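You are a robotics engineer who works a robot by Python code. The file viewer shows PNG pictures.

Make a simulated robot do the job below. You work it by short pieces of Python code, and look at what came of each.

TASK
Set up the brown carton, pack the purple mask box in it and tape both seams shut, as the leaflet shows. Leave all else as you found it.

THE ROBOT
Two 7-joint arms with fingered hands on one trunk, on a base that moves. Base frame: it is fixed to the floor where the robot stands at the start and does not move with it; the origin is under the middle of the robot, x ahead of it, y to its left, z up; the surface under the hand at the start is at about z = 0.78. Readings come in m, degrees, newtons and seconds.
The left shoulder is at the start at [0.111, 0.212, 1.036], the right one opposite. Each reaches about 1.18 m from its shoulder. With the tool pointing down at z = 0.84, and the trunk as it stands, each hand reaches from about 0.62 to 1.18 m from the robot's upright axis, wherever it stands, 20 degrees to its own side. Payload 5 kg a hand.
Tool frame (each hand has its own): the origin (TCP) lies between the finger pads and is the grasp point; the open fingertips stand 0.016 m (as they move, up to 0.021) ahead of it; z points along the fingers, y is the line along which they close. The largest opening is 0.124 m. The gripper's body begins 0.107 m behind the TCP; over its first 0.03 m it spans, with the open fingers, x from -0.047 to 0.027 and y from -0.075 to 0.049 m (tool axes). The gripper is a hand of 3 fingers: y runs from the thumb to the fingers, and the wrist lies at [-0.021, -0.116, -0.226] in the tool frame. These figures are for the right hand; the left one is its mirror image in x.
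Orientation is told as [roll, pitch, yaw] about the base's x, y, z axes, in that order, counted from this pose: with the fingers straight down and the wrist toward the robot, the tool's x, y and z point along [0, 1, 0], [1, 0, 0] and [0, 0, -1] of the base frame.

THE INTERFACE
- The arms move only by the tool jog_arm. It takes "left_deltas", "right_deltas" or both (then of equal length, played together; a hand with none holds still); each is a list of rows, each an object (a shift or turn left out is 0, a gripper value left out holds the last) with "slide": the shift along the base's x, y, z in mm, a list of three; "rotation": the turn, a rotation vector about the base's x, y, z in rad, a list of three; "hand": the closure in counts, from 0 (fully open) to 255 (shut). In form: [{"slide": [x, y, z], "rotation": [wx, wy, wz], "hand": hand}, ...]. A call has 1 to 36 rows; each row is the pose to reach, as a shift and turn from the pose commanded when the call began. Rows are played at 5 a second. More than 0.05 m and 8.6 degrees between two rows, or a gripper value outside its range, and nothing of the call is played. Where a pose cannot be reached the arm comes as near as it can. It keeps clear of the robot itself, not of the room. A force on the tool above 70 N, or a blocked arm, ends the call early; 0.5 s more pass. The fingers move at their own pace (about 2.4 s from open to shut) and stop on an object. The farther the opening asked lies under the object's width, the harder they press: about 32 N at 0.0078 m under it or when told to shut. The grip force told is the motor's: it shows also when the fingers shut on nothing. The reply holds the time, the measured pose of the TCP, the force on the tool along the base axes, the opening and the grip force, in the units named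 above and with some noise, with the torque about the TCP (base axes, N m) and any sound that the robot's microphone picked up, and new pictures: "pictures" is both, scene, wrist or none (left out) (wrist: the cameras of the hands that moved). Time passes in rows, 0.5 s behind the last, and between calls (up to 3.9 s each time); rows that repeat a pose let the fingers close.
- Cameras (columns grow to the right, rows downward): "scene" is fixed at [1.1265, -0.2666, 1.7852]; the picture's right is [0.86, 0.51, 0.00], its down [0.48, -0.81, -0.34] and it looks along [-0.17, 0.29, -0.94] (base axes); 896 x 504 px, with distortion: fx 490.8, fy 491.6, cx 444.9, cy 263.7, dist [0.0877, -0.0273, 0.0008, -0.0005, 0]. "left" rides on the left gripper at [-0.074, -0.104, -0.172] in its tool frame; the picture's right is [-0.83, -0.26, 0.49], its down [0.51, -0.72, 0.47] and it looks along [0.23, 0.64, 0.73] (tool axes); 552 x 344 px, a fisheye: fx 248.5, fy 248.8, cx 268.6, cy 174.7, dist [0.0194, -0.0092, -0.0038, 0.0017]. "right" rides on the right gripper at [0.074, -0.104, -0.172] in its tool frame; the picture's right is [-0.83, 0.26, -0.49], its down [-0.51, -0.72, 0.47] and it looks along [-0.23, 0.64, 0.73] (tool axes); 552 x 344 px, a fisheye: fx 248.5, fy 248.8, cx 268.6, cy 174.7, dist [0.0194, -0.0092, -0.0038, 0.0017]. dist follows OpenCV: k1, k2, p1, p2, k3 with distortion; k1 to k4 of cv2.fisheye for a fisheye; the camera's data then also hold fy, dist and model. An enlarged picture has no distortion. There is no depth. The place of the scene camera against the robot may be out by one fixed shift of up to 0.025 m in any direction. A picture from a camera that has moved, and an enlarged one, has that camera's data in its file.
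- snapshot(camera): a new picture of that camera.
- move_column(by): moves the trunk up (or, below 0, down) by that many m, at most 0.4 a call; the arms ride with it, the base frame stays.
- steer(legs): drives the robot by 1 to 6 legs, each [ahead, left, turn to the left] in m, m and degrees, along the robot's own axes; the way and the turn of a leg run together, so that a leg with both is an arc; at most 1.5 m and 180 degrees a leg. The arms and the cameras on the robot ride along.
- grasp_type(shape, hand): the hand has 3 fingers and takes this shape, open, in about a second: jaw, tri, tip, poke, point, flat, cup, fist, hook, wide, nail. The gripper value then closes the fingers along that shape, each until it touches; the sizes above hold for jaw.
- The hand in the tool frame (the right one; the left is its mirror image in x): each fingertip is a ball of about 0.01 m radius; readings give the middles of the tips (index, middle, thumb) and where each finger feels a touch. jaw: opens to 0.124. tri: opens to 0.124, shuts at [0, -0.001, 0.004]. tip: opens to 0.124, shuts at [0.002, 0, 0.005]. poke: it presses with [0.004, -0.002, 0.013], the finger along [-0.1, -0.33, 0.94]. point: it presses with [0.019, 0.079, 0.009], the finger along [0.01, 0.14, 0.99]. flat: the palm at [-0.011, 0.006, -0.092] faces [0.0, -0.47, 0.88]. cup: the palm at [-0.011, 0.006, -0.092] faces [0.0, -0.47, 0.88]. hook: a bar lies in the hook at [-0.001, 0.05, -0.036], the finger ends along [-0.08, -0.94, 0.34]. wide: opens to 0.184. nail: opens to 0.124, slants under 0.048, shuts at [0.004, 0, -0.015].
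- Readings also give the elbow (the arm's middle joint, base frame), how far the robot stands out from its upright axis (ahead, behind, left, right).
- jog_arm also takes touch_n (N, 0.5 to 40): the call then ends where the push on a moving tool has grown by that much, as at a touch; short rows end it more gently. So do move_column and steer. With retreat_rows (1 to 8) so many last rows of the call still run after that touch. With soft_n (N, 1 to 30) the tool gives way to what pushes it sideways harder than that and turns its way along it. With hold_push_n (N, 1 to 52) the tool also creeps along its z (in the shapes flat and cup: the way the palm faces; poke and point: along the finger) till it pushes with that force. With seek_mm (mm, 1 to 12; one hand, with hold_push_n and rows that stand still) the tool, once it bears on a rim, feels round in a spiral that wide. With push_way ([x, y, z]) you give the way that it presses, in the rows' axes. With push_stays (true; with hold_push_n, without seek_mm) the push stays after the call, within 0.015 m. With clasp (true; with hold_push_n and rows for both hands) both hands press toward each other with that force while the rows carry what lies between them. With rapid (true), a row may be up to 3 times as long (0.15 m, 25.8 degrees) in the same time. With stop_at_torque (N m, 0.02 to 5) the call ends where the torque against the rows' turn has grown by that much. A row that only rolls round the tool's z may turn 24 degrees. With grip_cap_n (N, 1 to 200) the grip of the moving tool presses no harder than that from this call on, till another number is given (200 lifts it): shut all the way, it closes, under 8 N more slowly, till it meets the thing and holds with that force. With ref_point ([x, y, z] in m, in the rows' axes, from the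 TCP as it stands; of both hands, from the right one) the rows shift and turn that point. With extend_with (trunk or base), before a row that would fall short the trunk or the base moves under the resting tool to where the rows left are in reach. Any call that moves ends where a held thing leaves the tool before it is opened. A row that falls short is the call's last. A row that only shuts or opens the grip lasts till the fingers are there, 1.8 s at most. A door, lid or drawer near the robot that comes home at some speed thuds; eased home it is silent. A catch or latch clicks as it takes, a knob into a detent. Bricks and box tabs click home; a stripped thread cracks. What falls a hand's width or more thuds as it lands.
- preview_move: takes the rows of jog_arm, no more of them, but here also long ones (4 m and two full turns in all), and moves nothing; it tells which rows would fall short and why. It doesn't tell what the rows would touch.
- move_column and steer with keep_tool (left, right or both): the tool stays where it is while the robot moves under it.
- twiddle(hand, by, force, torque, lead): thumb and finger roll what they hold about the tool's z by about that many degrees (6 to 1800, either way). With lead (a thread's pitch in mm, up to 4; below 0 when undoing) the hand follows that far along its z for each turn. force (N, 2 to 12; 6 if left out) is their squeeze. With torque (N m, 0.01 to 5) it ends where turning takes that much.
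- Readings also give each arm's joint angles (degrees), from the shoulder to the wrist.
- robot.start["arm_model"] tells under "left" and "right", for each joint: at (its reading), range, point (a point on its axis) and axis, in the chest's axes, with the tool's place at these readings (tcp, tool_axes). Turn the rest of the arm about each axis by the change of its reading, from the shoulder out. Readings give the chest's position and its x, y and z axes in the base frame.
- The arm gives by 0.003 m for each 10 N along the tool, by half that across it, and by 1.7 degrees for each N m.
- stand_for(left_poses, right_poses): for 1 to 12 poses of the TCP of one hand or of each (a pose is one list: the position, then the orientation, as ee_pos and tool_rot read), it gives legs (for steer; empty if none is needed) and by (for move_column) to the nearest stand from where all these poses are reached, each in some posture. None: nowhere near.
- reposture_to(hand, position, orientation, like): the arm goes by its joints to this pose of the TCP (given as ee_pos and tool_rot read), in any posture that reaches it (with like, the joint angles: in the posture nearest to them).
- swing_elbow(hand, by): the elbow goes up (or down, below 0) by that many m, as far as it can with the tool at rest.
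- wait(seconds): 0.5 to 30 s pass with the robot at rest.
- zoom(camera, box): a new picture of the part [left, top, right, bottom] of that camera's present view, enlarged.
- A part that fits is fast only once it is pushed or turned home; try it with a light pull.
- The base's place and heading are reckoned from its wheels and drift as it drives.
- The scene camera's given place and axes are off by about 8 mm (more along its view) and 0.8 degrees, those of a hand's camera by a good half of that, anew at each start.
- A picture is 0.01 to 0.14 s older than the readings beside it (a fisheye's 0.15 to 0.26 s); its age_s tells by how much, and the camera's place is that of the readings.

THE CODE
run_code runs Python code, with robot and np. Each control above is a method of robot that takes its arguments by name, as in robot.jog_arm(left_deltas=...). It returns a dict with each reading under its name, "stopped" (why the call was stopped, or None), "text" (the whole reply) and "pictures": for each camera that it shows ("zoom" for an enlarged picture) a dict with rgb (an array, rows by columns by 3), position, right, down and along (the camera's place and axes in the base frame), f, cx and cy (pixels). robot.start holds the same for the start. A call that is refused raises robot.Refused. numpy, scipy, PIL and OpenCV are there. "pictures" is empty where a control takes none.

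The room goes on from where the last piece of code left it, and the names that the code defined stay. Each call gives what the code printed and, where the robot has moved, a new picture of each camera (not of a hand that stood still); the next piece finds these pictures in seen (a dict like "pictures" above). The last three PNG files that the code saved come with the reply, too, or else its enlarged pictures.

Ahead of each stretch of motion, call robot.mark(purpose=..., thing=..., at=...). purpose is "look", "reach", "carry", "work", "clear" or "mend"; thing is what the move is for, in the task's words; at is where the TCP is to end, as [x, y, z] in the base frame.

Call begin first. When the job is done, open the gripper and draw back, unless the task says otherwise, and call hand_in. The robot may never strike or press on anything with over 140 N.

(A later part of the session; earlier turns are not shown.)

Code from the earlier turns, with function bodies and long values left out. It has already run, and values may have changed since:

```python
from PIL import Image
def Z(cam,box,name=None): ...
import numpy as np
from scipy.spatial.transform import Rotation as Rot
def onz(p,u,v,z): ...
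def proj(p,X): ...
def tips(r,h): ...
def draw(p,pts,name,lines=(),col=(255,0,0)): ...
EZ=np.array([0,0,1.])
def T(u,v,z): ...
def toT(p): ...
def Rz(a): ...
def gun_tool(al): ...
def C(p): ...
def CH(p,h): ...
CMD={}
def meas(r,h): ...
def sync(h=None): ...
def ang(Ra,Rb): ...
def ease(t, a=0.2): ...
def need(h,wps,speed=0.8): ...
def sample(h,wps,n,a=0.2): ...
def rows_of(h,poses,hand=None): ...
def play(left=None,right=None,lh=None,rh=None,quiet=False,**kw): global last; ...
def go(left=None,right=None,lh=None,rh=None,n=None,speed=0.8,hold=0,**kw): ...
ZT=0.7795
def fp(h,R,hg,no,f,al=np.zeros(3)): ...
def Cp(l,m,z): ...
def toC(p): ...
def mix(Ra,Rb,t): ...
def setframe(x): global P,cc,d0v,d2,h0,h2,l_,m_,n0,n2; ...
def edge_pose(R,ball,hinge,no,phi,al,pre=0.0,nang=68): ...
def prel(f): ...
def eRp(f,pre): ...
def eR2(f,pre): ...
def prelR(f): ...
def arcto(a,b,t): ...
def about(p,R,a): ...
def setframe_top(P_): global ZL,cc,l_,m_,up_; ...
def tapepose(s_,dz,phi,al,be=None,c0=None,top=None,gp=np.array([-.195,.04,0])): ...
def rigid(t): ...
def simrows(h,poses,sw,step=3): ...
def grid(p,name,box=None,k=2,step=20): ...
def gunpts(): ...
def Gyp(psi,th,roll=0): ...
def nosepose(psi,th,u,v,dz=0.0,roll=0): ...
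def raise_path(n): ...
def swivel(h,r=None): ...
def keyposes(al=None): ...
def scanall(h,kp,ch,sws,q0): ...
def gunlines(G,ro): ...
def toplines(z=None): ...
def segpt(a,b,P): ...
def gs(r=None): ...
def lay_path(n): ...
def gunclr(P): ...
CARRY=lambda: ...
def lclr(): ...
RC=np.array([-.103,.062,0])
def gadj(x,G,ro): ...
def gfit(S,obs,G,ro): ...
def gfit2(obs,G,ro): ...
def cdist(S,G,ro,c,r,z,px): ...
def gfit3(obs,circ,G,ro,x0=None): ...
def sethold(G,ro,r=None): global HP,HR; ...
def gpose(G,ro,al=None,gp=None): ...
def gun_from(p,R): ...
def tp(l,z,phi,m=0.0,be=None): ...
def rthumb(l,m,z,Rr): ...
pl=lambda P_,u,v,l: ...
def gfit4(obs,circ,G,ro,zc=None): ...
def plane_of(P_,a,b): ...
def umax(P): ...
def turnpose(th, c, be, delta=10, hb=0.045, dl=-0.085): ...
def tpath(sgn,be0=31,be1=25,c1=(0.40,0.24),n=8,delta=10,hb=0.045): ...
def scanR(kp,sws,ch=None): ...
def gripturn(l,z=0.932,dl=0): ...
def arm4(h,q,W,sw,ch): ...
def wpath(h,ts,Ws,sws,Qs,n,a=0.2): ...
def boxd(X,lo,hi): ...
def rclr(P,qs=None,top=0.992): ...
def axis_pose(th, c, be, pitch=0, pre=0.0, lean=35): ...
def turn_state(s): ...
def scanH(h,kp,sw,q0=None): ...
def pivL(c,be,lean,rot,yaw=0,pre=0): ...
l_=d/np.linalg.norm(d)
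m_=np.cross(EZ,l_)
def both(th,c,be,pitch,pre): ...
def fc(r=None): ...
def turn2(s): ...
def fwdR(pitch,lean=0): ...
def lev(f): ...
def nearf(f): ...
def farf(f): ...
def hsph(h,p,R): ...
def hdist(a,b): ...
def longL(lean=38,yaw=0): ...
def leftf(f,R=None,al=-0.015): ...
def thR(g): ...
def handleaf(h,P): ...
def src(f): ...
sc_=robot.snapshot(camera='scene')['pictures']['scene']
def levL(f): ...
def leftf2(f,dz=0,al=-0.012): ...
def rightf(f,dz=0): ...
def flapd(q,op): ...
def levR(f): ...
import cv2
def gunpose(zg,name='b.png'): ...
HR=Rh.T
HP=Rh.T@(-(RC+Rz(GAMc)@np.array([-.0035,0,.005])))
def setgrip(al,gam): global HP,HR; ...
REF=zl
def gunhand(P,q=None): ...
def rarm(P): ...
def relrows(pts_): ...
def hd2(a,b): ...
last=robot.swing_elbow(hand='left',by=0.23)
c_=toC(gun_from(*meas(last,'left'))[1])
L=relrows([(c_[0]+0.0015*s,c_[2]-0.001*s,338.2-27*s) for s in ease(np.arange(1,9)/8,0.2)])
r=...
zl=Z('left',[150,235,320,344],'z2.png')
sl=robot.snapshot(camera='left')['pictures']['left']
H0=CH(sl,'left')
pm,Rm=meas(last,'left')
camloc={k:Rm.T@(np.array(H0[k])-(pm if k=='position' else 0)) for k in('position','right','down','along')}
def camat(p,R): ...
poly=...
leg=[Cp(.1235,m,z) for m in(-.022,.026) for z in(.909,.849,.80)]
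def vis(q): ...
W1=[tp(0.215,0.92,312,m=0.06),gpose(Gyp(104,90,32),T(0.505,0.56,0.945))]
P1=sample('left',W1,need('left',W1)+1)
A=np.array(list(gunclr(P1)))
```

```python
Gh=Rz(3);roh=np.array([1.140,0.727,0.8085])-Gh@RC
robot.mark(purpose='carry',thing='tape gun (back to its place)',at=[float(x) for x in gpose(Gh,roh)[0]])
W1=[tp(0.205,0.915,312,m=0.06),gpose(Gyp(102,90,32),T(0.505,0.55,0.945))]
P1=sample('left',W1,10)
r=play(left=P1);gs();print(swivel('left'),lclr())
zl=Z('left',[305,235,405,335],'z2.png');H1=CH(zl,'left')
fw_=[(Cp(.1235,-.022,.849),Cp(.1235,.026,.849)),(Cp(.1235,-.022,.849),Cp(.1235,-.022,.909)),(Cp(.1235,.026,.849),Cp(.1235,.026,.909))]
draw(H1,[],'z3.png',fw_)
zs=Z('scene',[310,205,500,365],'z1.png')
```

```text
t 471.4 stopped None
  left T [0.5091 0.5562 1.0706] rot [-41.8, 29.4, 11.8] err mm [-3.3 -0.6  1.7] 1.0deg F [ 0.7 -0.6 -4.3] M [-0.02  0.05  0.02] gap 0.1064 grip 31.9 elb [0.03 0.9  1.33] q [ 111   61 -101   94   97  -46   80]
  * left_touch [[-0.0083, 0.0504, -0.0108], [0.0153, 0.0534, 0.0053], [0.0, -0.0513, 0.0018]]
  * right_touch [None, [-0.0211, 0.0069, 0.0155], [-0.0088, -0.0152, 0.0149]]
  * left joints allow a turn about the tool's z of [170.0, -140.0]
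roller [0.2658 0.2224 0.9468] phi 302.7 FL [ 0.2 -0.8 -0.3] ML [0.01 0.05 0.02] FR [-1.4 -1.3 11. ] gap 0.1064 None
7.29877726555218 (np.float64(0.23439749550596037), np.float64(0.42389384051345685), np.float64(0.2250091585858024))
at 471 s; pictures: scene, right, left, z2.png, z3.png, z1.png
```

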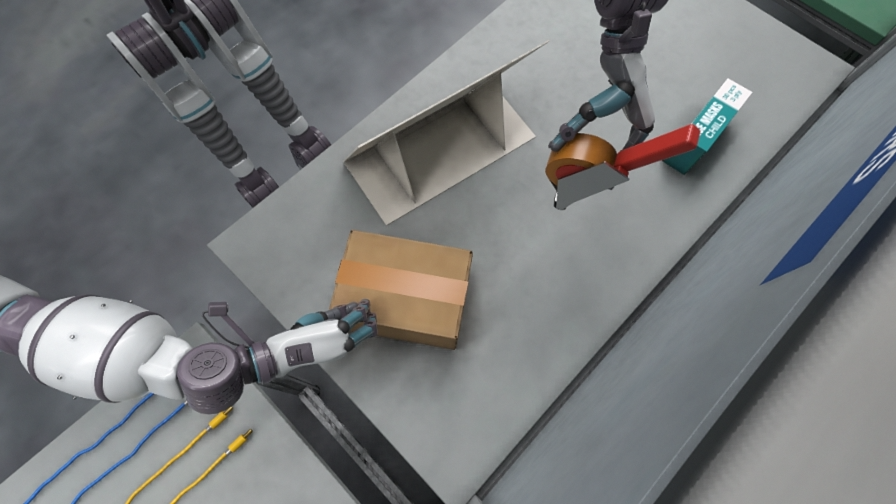

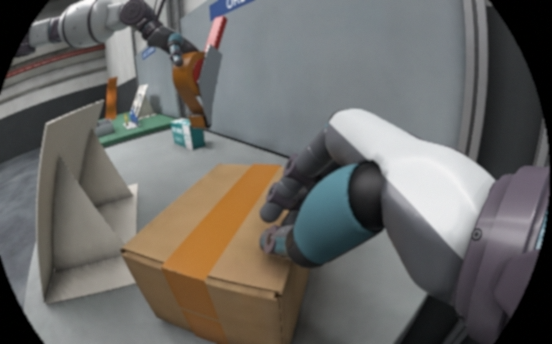

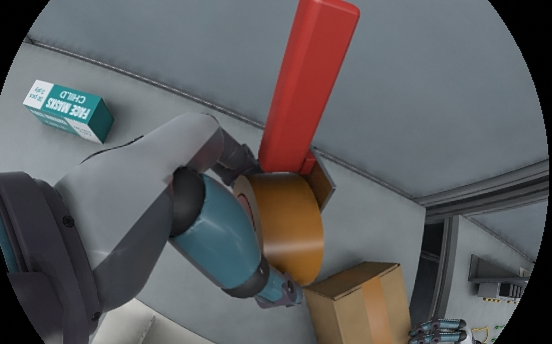

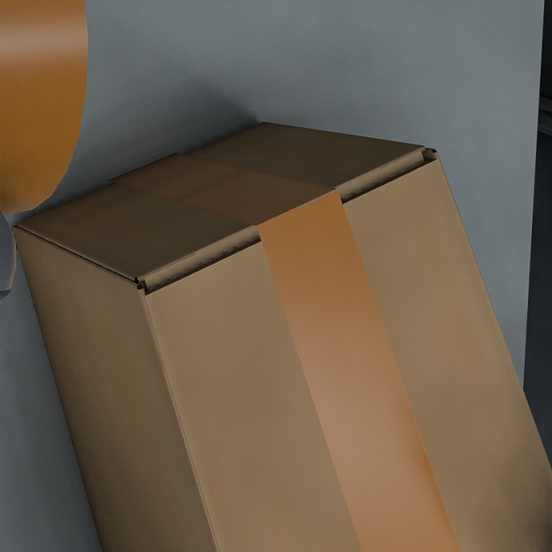

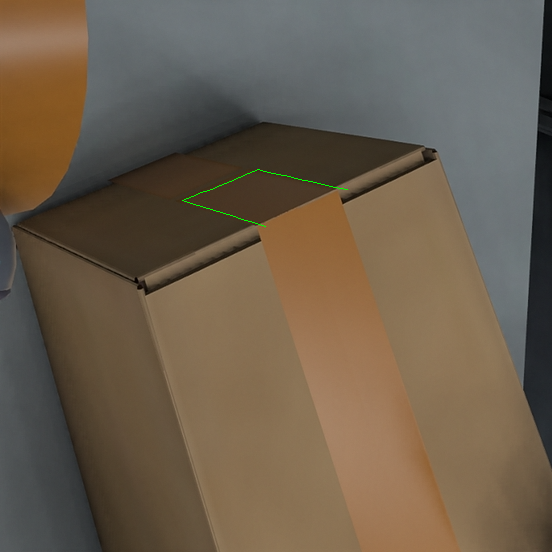

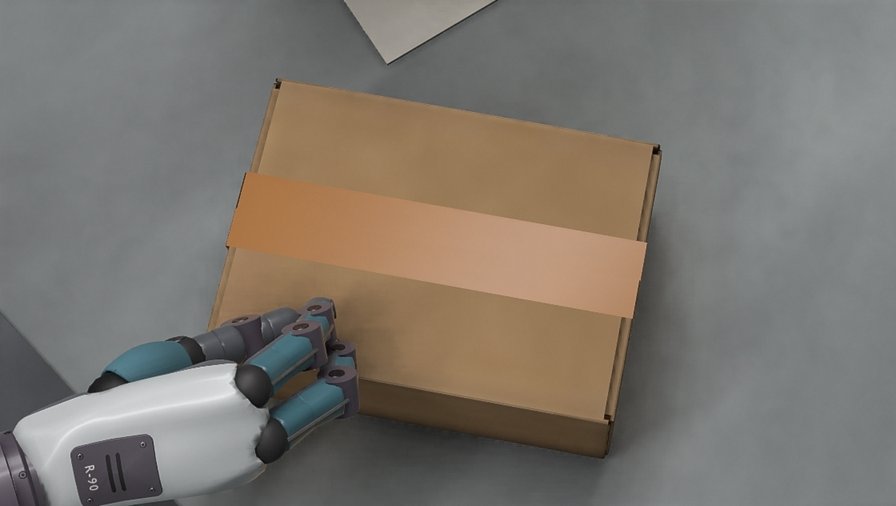

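```python
zl=Z('left',[170,130,390,344]);Image.fromarray(np.hstack([REF['rgb'],zl['rgb']])).save('z2.png')
G,ro=gun_from(*meas(last,'left'))
zs=Z('scene',[535,105,715,225]);S1=C(zs);draw(S1,[],'z1.png',gunlines(G,ro))
print(np.round(Rot.from_matrix(HR.T@gun_tool(50).T).as_rotvec(degrees=True),1),HP)
```

```text
[ 0.1  2.1 -3.5] [0.074  0.0505 0.0862]
at 471 s; pictures: z2.png, z1.png
```

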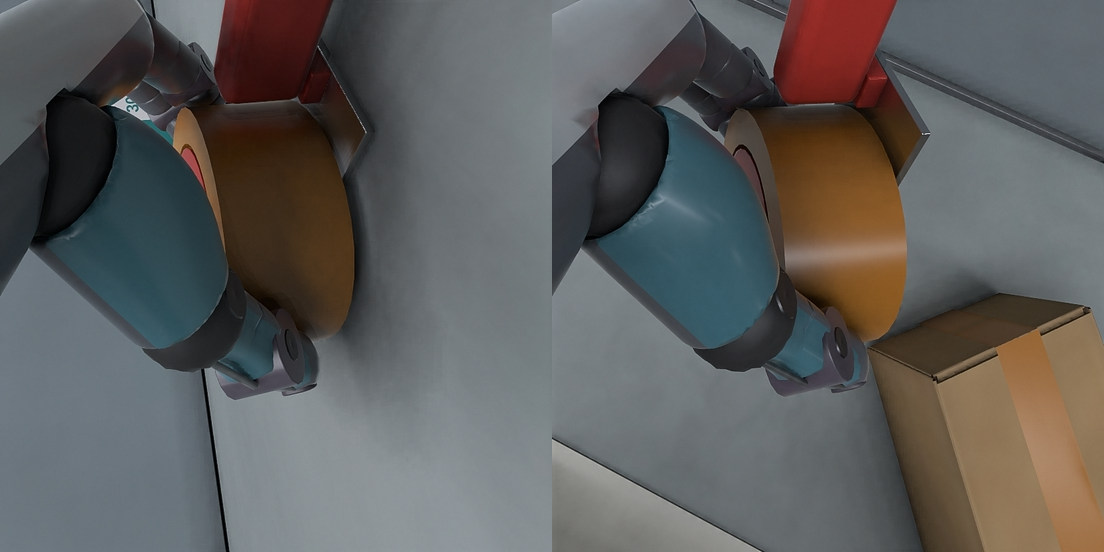

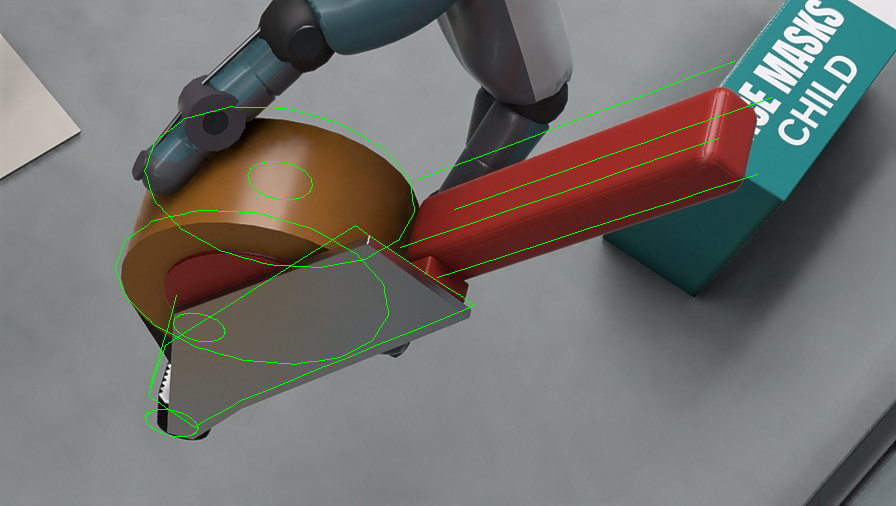

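```python
setgrip(48,0)
W2=[gpose(Gyp(86,81,12),T(0.48,0.77,0.945)),gpose(Gyp(45,42,1),T(0.482,0.97,0.878)),gpose(Gyp(9,4,0),roh+[-0.006,0.002,0.028]),gpose(Gh,roh+[0,0,0.009])]
n=max(30,need('left',W2,1.0));P2=sample('left',W2,n,0.16);A=np.array(list(gunclr(P2)));print(n,A[:,1:].min(0),umax(P2),handleaf('left',P2),A[-6:,1],A[-6:,3])
print(max(ang(a[1],b[1]) for a,b in zip(P2,P2[1:])),max(np.linalg.norm(a[0]-b[0]) for a,b in zip(P2,P2[1:])))
pr0,Rr0=CMD['right']
WR=[(pr0+EZ*0.04-0.005*m_,Rr0),(pr0+EZ*0.10-0.05*l_-0.035*m_,Rr0),(pr0+EZ*0.14-0.12*l_-0.06*m_,Rr0)]
PR=sample('right',WR,14);PR+=[PR[-1]]*(n-14);rh=[None]*4+[0]*(n-4)
simrows('left',P2,-5,step=5);simrows('right',PR[:14],-25,step=6)
pv=robot.preview_move(left_deltas=rows_of('left',P2),right_deltas=rows_of('right',PR,rh))['text'];print(pv)
if 'every row' in pv and A[:,3].min()>0.025 and A[:,5].min()>0.06:
    robot.mark(purpose='carry',thing='tape gun (back to its place); right hand clears the carton',at=[float(x) for x in gpose(Gh,roh)[0]])
    r=play(P2,PR,None,rh);print(swivel('left'),lclr())
    G,ro=gun_from(*meas(last,'left'));print(ro-roh)
    zg=Z('scene',[570,0,730,120]);draw(C(zg),[],'z1.png',gunlines(G,ro))
```

```text
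30 [0.009 0.119 0.026 0.184 0.082] 0.6270324843760723 0.123070790929464 [0.039 0.032 0.025 0.016 0.011 0.009] [0.034 0.032 0.031 0.028 0.027 0.026]
6.189687652192863 0.03599161573202886
0 [ 93  62 -76  94  87 -54  80] tcp [0.51 0.56 1.07] wrist [0.41 0.7  1.26] elb [0.02 0.9  1.26] clr 0.22 0.22
5 [ 84  72 -68  94  92 -54  54] tcp [0.46 0.69 1.07] wrist [0.36 0.81 1.26] elb [-0.06  0.94  1.26] clr 0.24 0.17
10 [ 71  78 -54  89  97 -55  15] tcp [0.42 0.82 1.04] wrist [0.33 0.92 1.25] elb [-0.11  0.96  1.26] clr 0.29 0.16
15 [ 52  78 -37  85  95 -53 -23] tcp [0.4  0.91 0.98] wrist [0.3  0.97 1.2 ] elb [-0.14  0.96  1.24] clr 0.30 0.22
20 [ 26  75 -14  83  99 -44 -63] tcp [0.39 0.98 0.92] wrist [0.26 1.02 1.13] elb [-0.18  0.96  1.2 ] clr 0.31 0.27
25 [  21   70  -11   71  122  -40 -121] tcp [0.39 1.03 0.86] wrist [0.22 1.08 1.04] elb [-0.19  0.95  1.15] clr 0.35 0.33
29 [  29   67  -20   60  135  -46 -145] tcp [0.4  1.05 0.82] wrist [0.22 1.12 0.99] elb [-0.16  0.94  1.13] clr 0.36 0.36
0 [ 45  50 -37  95 117 -45 -28] tcp [0.38 0.13 0.93] wrist [ 0.34 -0.1   1.03] elb [-0.07 -0.27  1.04] clr 0.44 0.29
6 [ 44  55 -29 101 117 -49 -21] tcp [0.37 0.08 1.01] wrist [ 0.32 -0.15  1.11] elb [-0.09 -0.3   1.08] clr 0.48 0.29
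12 [ 33  60 -13 106 121 -56 -21] tcp [0.32 0.01 1.06] wrist [ 0.27 -0.22  1.16] elb [-0.15 -0.33  1.09] clr 0.55 0.33
13 [ 32  60 -12 106 121 -56 -21] tcp [0.32 0.01 1.06] wrist [ 0.27 -0.22  1.16] elb [-0.15 -0.33  1.09] clr 0.55 0.33
every row is in reach
left fingertips at the last pose, as now bent (base frame): [[1.138, 0.664, 0.812], [1.153, 0.667, 0.832], [1.134, 0.785, 0.821]]
right fingertips at the last pose, as now bent (base frame): [[0.802, -0.248, 1.068], [0.814, -0.263, 1.052], [0.785, -0.261, 1.054]]
t 478.9 stopped None
  left T [0.3985 1.0492 0.8232] rot [48.3, 0.3, -85.8] err mm [-3.1 -1.   0.7] 1.3deg F [ 0.5  0.1 -4.7] M [ 0.02 -0.    0.  ] gap 0.1071 grip 32.1 elb [-0.14  0.96  1.2 ] q [  46   75  -55   61  163  -38 -158]
  right T [0.3154 0.0094 1.0597] rot [41.8, -21.7, 19.0] err mm [ 0.3 -0.1 -4.7] 0.4deg F [-0.2  0.   0.5] M [-0.01 -0.02 -0.03] gap 0.118 grip 0.1 elb [-0.15 -0.37  1.19] q [ 43  72 -33 106 136 -46 -32]
  * left_touch [[-0.0065, 0.0489, -0.0116], [0.0152, 0.0535, 0.0046], [-0.0007, -0.0514, 0.0019]]
  * left joints allow a turn about the tool's z of [210.0, -360.0]
  * right joints allow a turn about the tool's z of [190.0, -150.0]
16.302561953605455 (np.float64(0.3652371852914346), np.float64(0.4995556364844805), np.float64(0.352152813472355))
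[-0.002   0.0021  0.0099]
at 479 s; pictures: scene, right, left, z1.png
```

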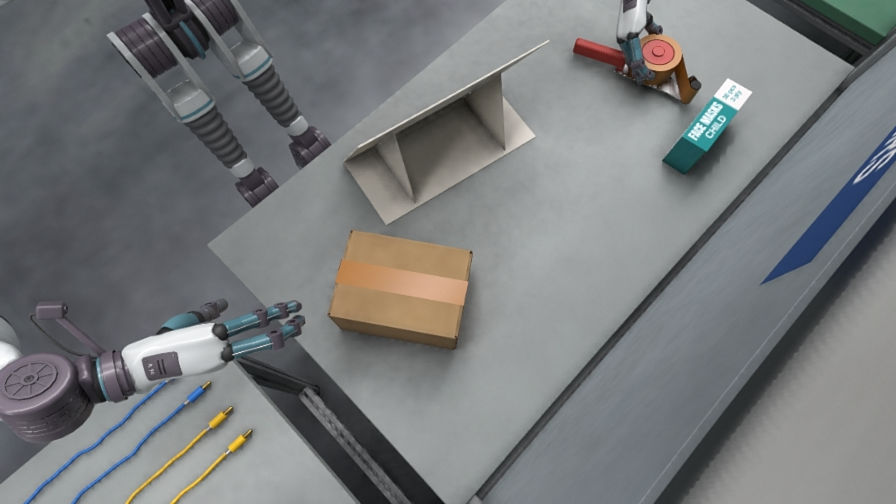

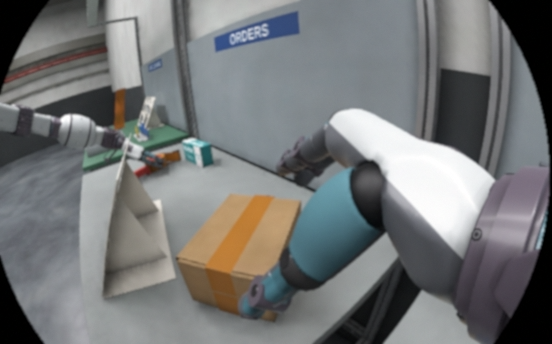

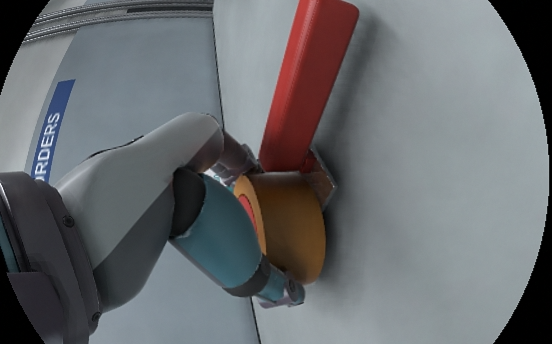

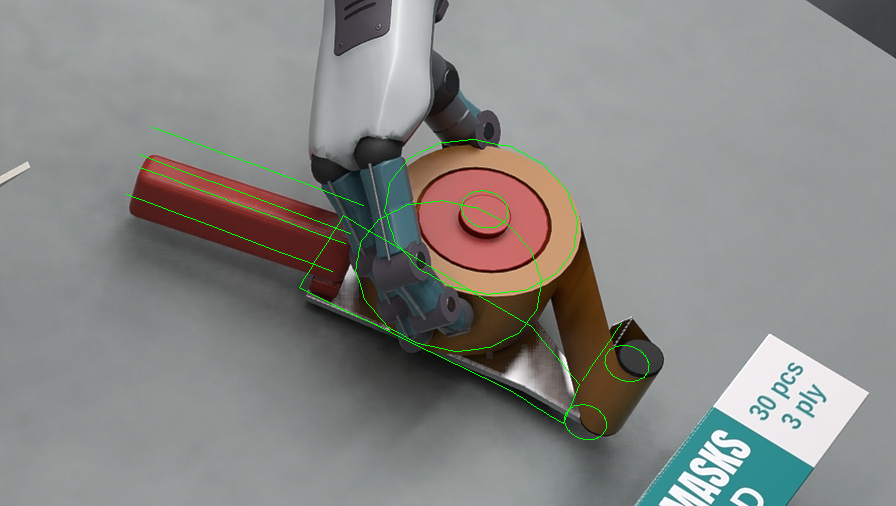

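```python
p0,R0=CMD['left']
r=play(left=[(p0-[0,0,d],R0) for d in np.arange(0.003,0.0161,0.0026)],touch_n=4.0);sync('right')
G,ro=gun_from(*meas(last,'left'));print(ro-roh,r.get('heard'))
if r['stopped']:
    robot.mark(purpose='clear',thing='tape gun',at=[float(x) for x in CMD['left'][0]+[-0.08,0,0.17]])
    r=play(left=[CMD['left']]*3,lh=0);print(r.get('heard'))
    zg=Z('scene',[570,0,730,120],'z1.png');Sg,fx=gunpose(zg);print(fx,[np.round(t-[fx[0],fx[1],.8085],4) for t in tips(last,'left')])
```

```text
t 482.6 stopped stopped in row 5 (left hand): the force on the tool changed by as much as was asked; the commanded pose now lies on the row's line, as far along as the tool got
  left T [0.3983 1.0482 0.8149] rot [47.8, 0.0, -85.8] err mm [0. 0. 0.] 1.2deg F [-0.1  0.2 -2.6] M [-0.02  0.13  0.01] gap 0.1057 grip 32.7 elb [-0.15  0.95  1.18] q [  41   73  -46   60  157  -40 -156]
  * left_touch [[-0.0066, 0.0501, -0.0101], [0.0141, 0.0544, 0.0046], [0.0004, -0.0513, 0.0009]]
  * left joints allow a turn about the tool's z of [220.0, -360.0]
  * stopped in row 5 (left hand) the force on the tool changed by as much as was asked; the commanded pose now lies on the row's line, as far along as the tool got
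[-0.0025  0.0011  0.001 ] None
t 484.4 stopped None
  left T [0.3986 1.048  0.815 ] rot [48.4, 0.2, -85.9] err mm [ 0.2 -0.1  0.1] 1.2deg F [-0.   0.9  0.2] M [-0.01 -0.    0.01] gap 0.1176 grip 0.1 elb [-0.14  0.95  1.18] q [  40   73  -46   60  158  -39 -156]
  * left_mean force [-0.18, -0.17, -0.36]
  * right_mean force [0.07, 0.08, -0.13]
  * left joints allow a turn about the tool's z of [220.0, -360.0]
None
[1.1381 0.7261 0.0354] [array([-0.002 , -0.0673, -0.0032]), array([ 0.0138, -0.0719,  0.0134]), array([-0.0092,  0.0718,  0.0065])]
at 485 s; pictures: scene, left, z1.png
```

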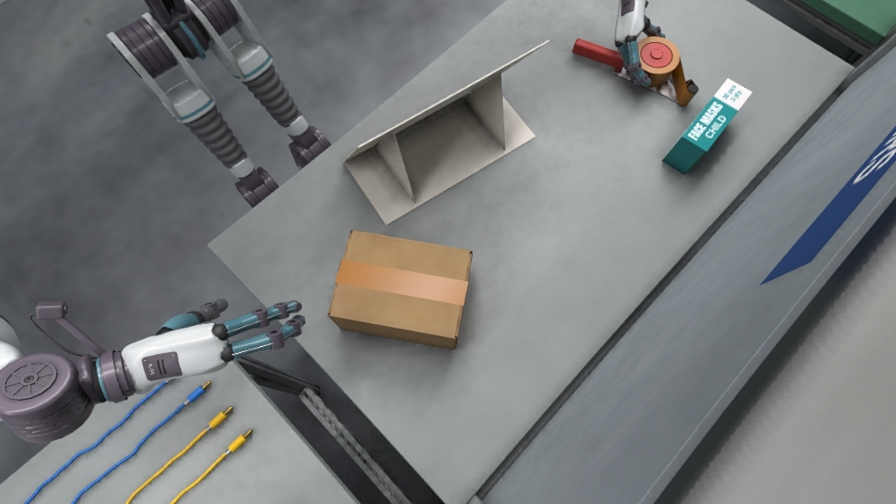

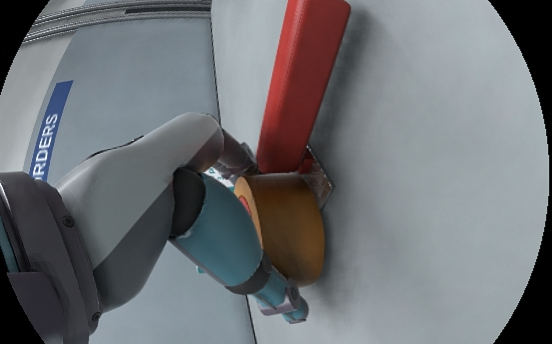

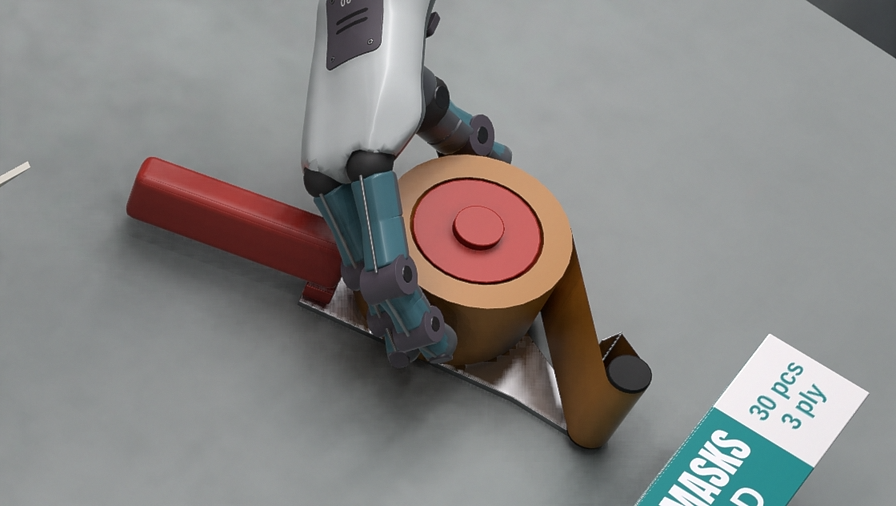

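```python
p0,R0=CMD['left']
W=[(p0+[-0.005,-0.002,0.055],R0),(p0+[-0.04,0,0.13],R0),(p0+[-0.10,0.01,0.19],R0)]
P=sample('left',W,10);pv=robot.preview_move(left_deltas=rows_of('left',P))['text'];print(pv,handleaf('left',P))
r=play(left=P+[P[-1]]);print(r.get('heard'),lclr())
s0=robot.start['pictures']['scene']['rgb'];s1=robot.snapshot(camera='scene')['pictures']['scene']['rgb']
Image.fromarray(np.vstack([s0,s1])).save('z1.png')
Image.fromarray(((s0.astype(int)+s1)//2).astype(np.uint8)).resize((1344,756),Image.LANCZOS).save('z2.png')
zs=Z('scene',[310,205,500,365],'z3.png')
zg=Z('scene',[570,0,730,120]);print(gunpose(zg)[1])
```

```text
every row is in reach
left fingertips at the last pose, as now bent (base frame): [[1.037, 0.67, 0.994], [1.053, 0.665, 1.011], [1.031, 0.808, 1.002]] 0.2448075586785747
t 491.3 stopped None
  left T [0.3025 1.0331 1.0017] rot [48.5, 0.3, -86.3] err mm [ 3.5 -0.  -3.2] 0.9deg F [ 0.1  0.1 -0.4] M [-0.02  0.01  0.  ] gap 0.1176 grip 0.0 elb [-0.3   0.96  1.23] q [ -32   73   43   88  130  -44 -127]
  * left joints allow a turn about the tool's z of [130.0, -130.0]
None (np.float64(0.4269690401544239), np.float64(0.5464296795738375), np.float64(0.3072225591615829))
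[1.1381 0.7261 0.0354]
at 493 s; pictures: scene, left, z1.png, z2.png, z3.png
```

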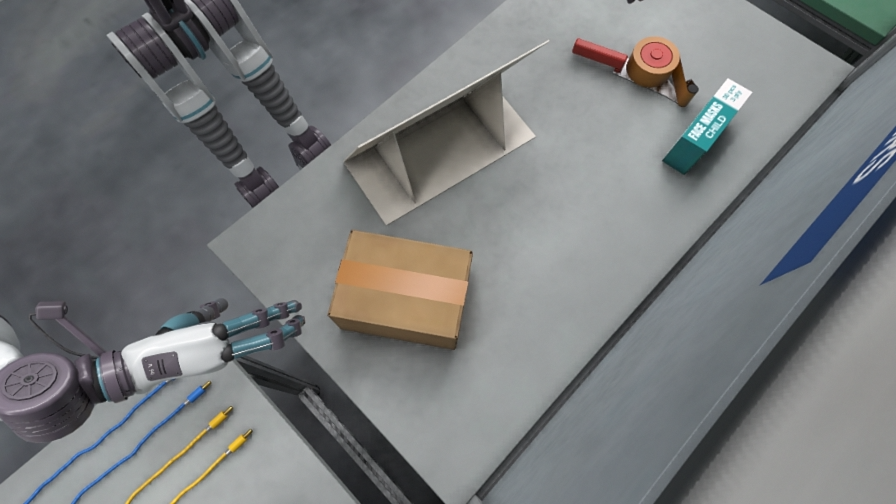

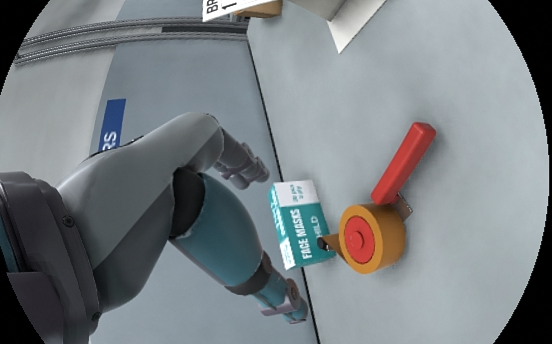

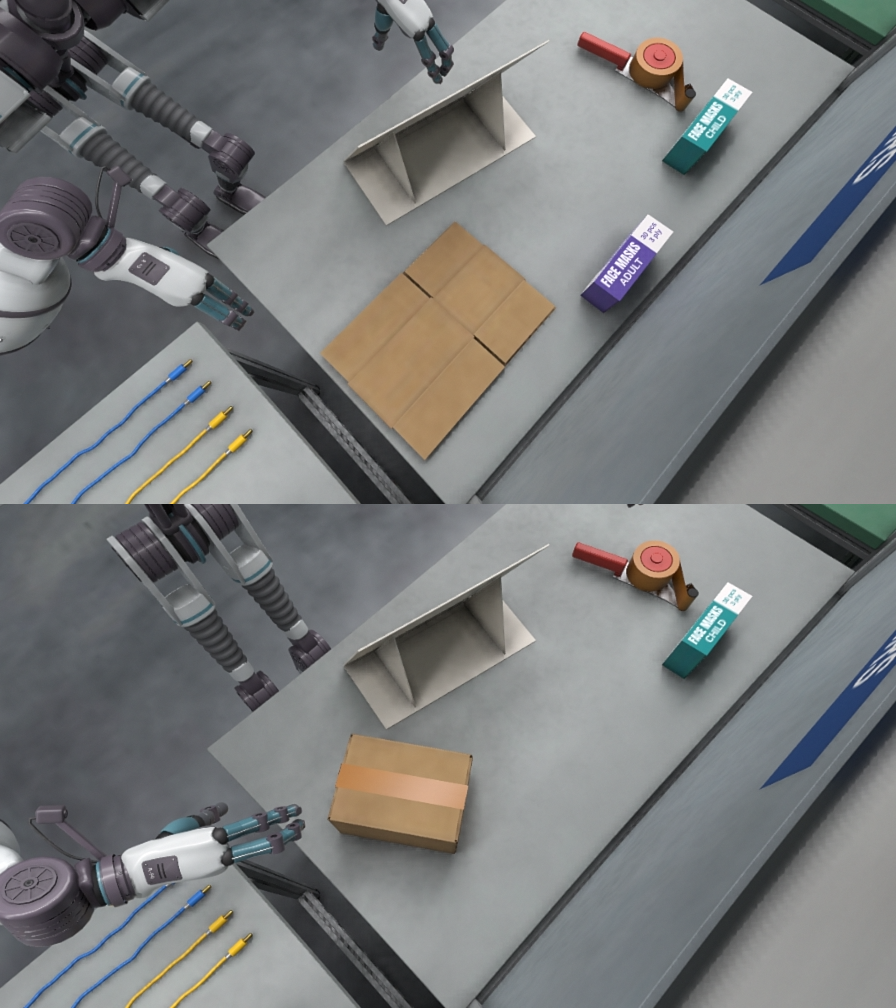

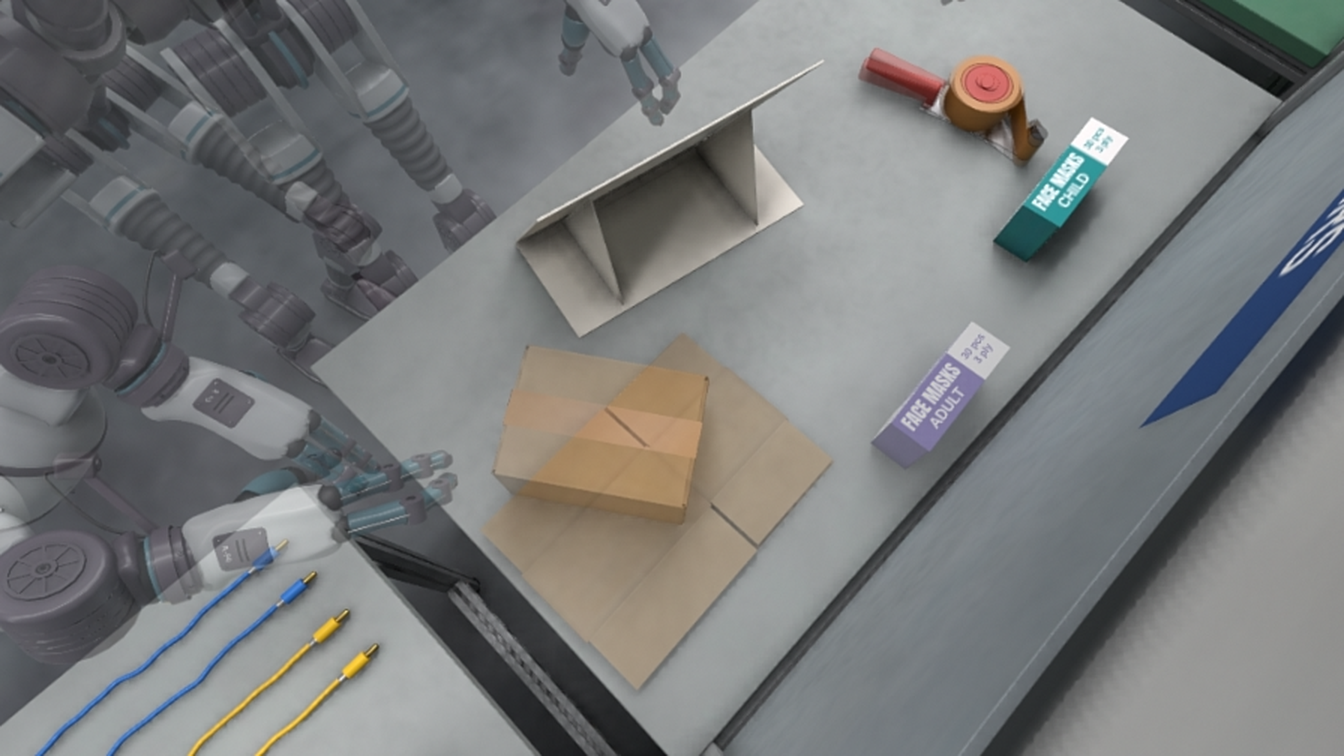

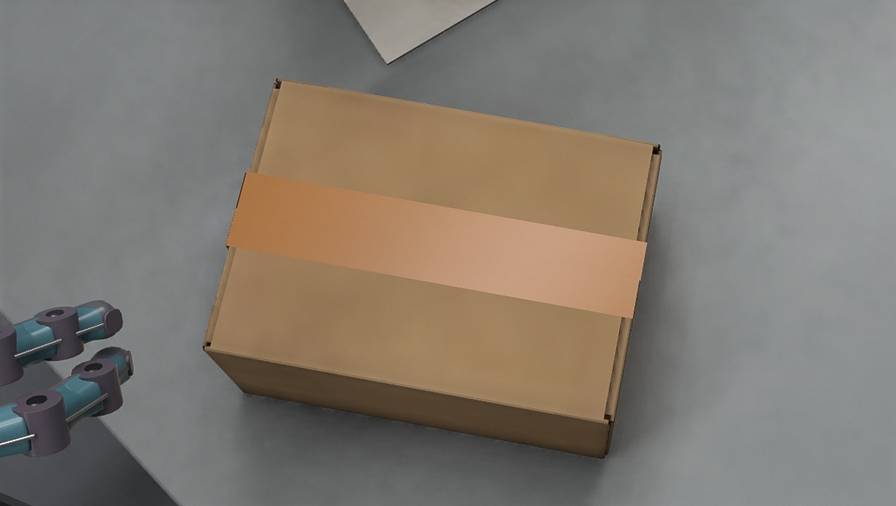

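Request:
hand_in()

```text
Handed in.
```

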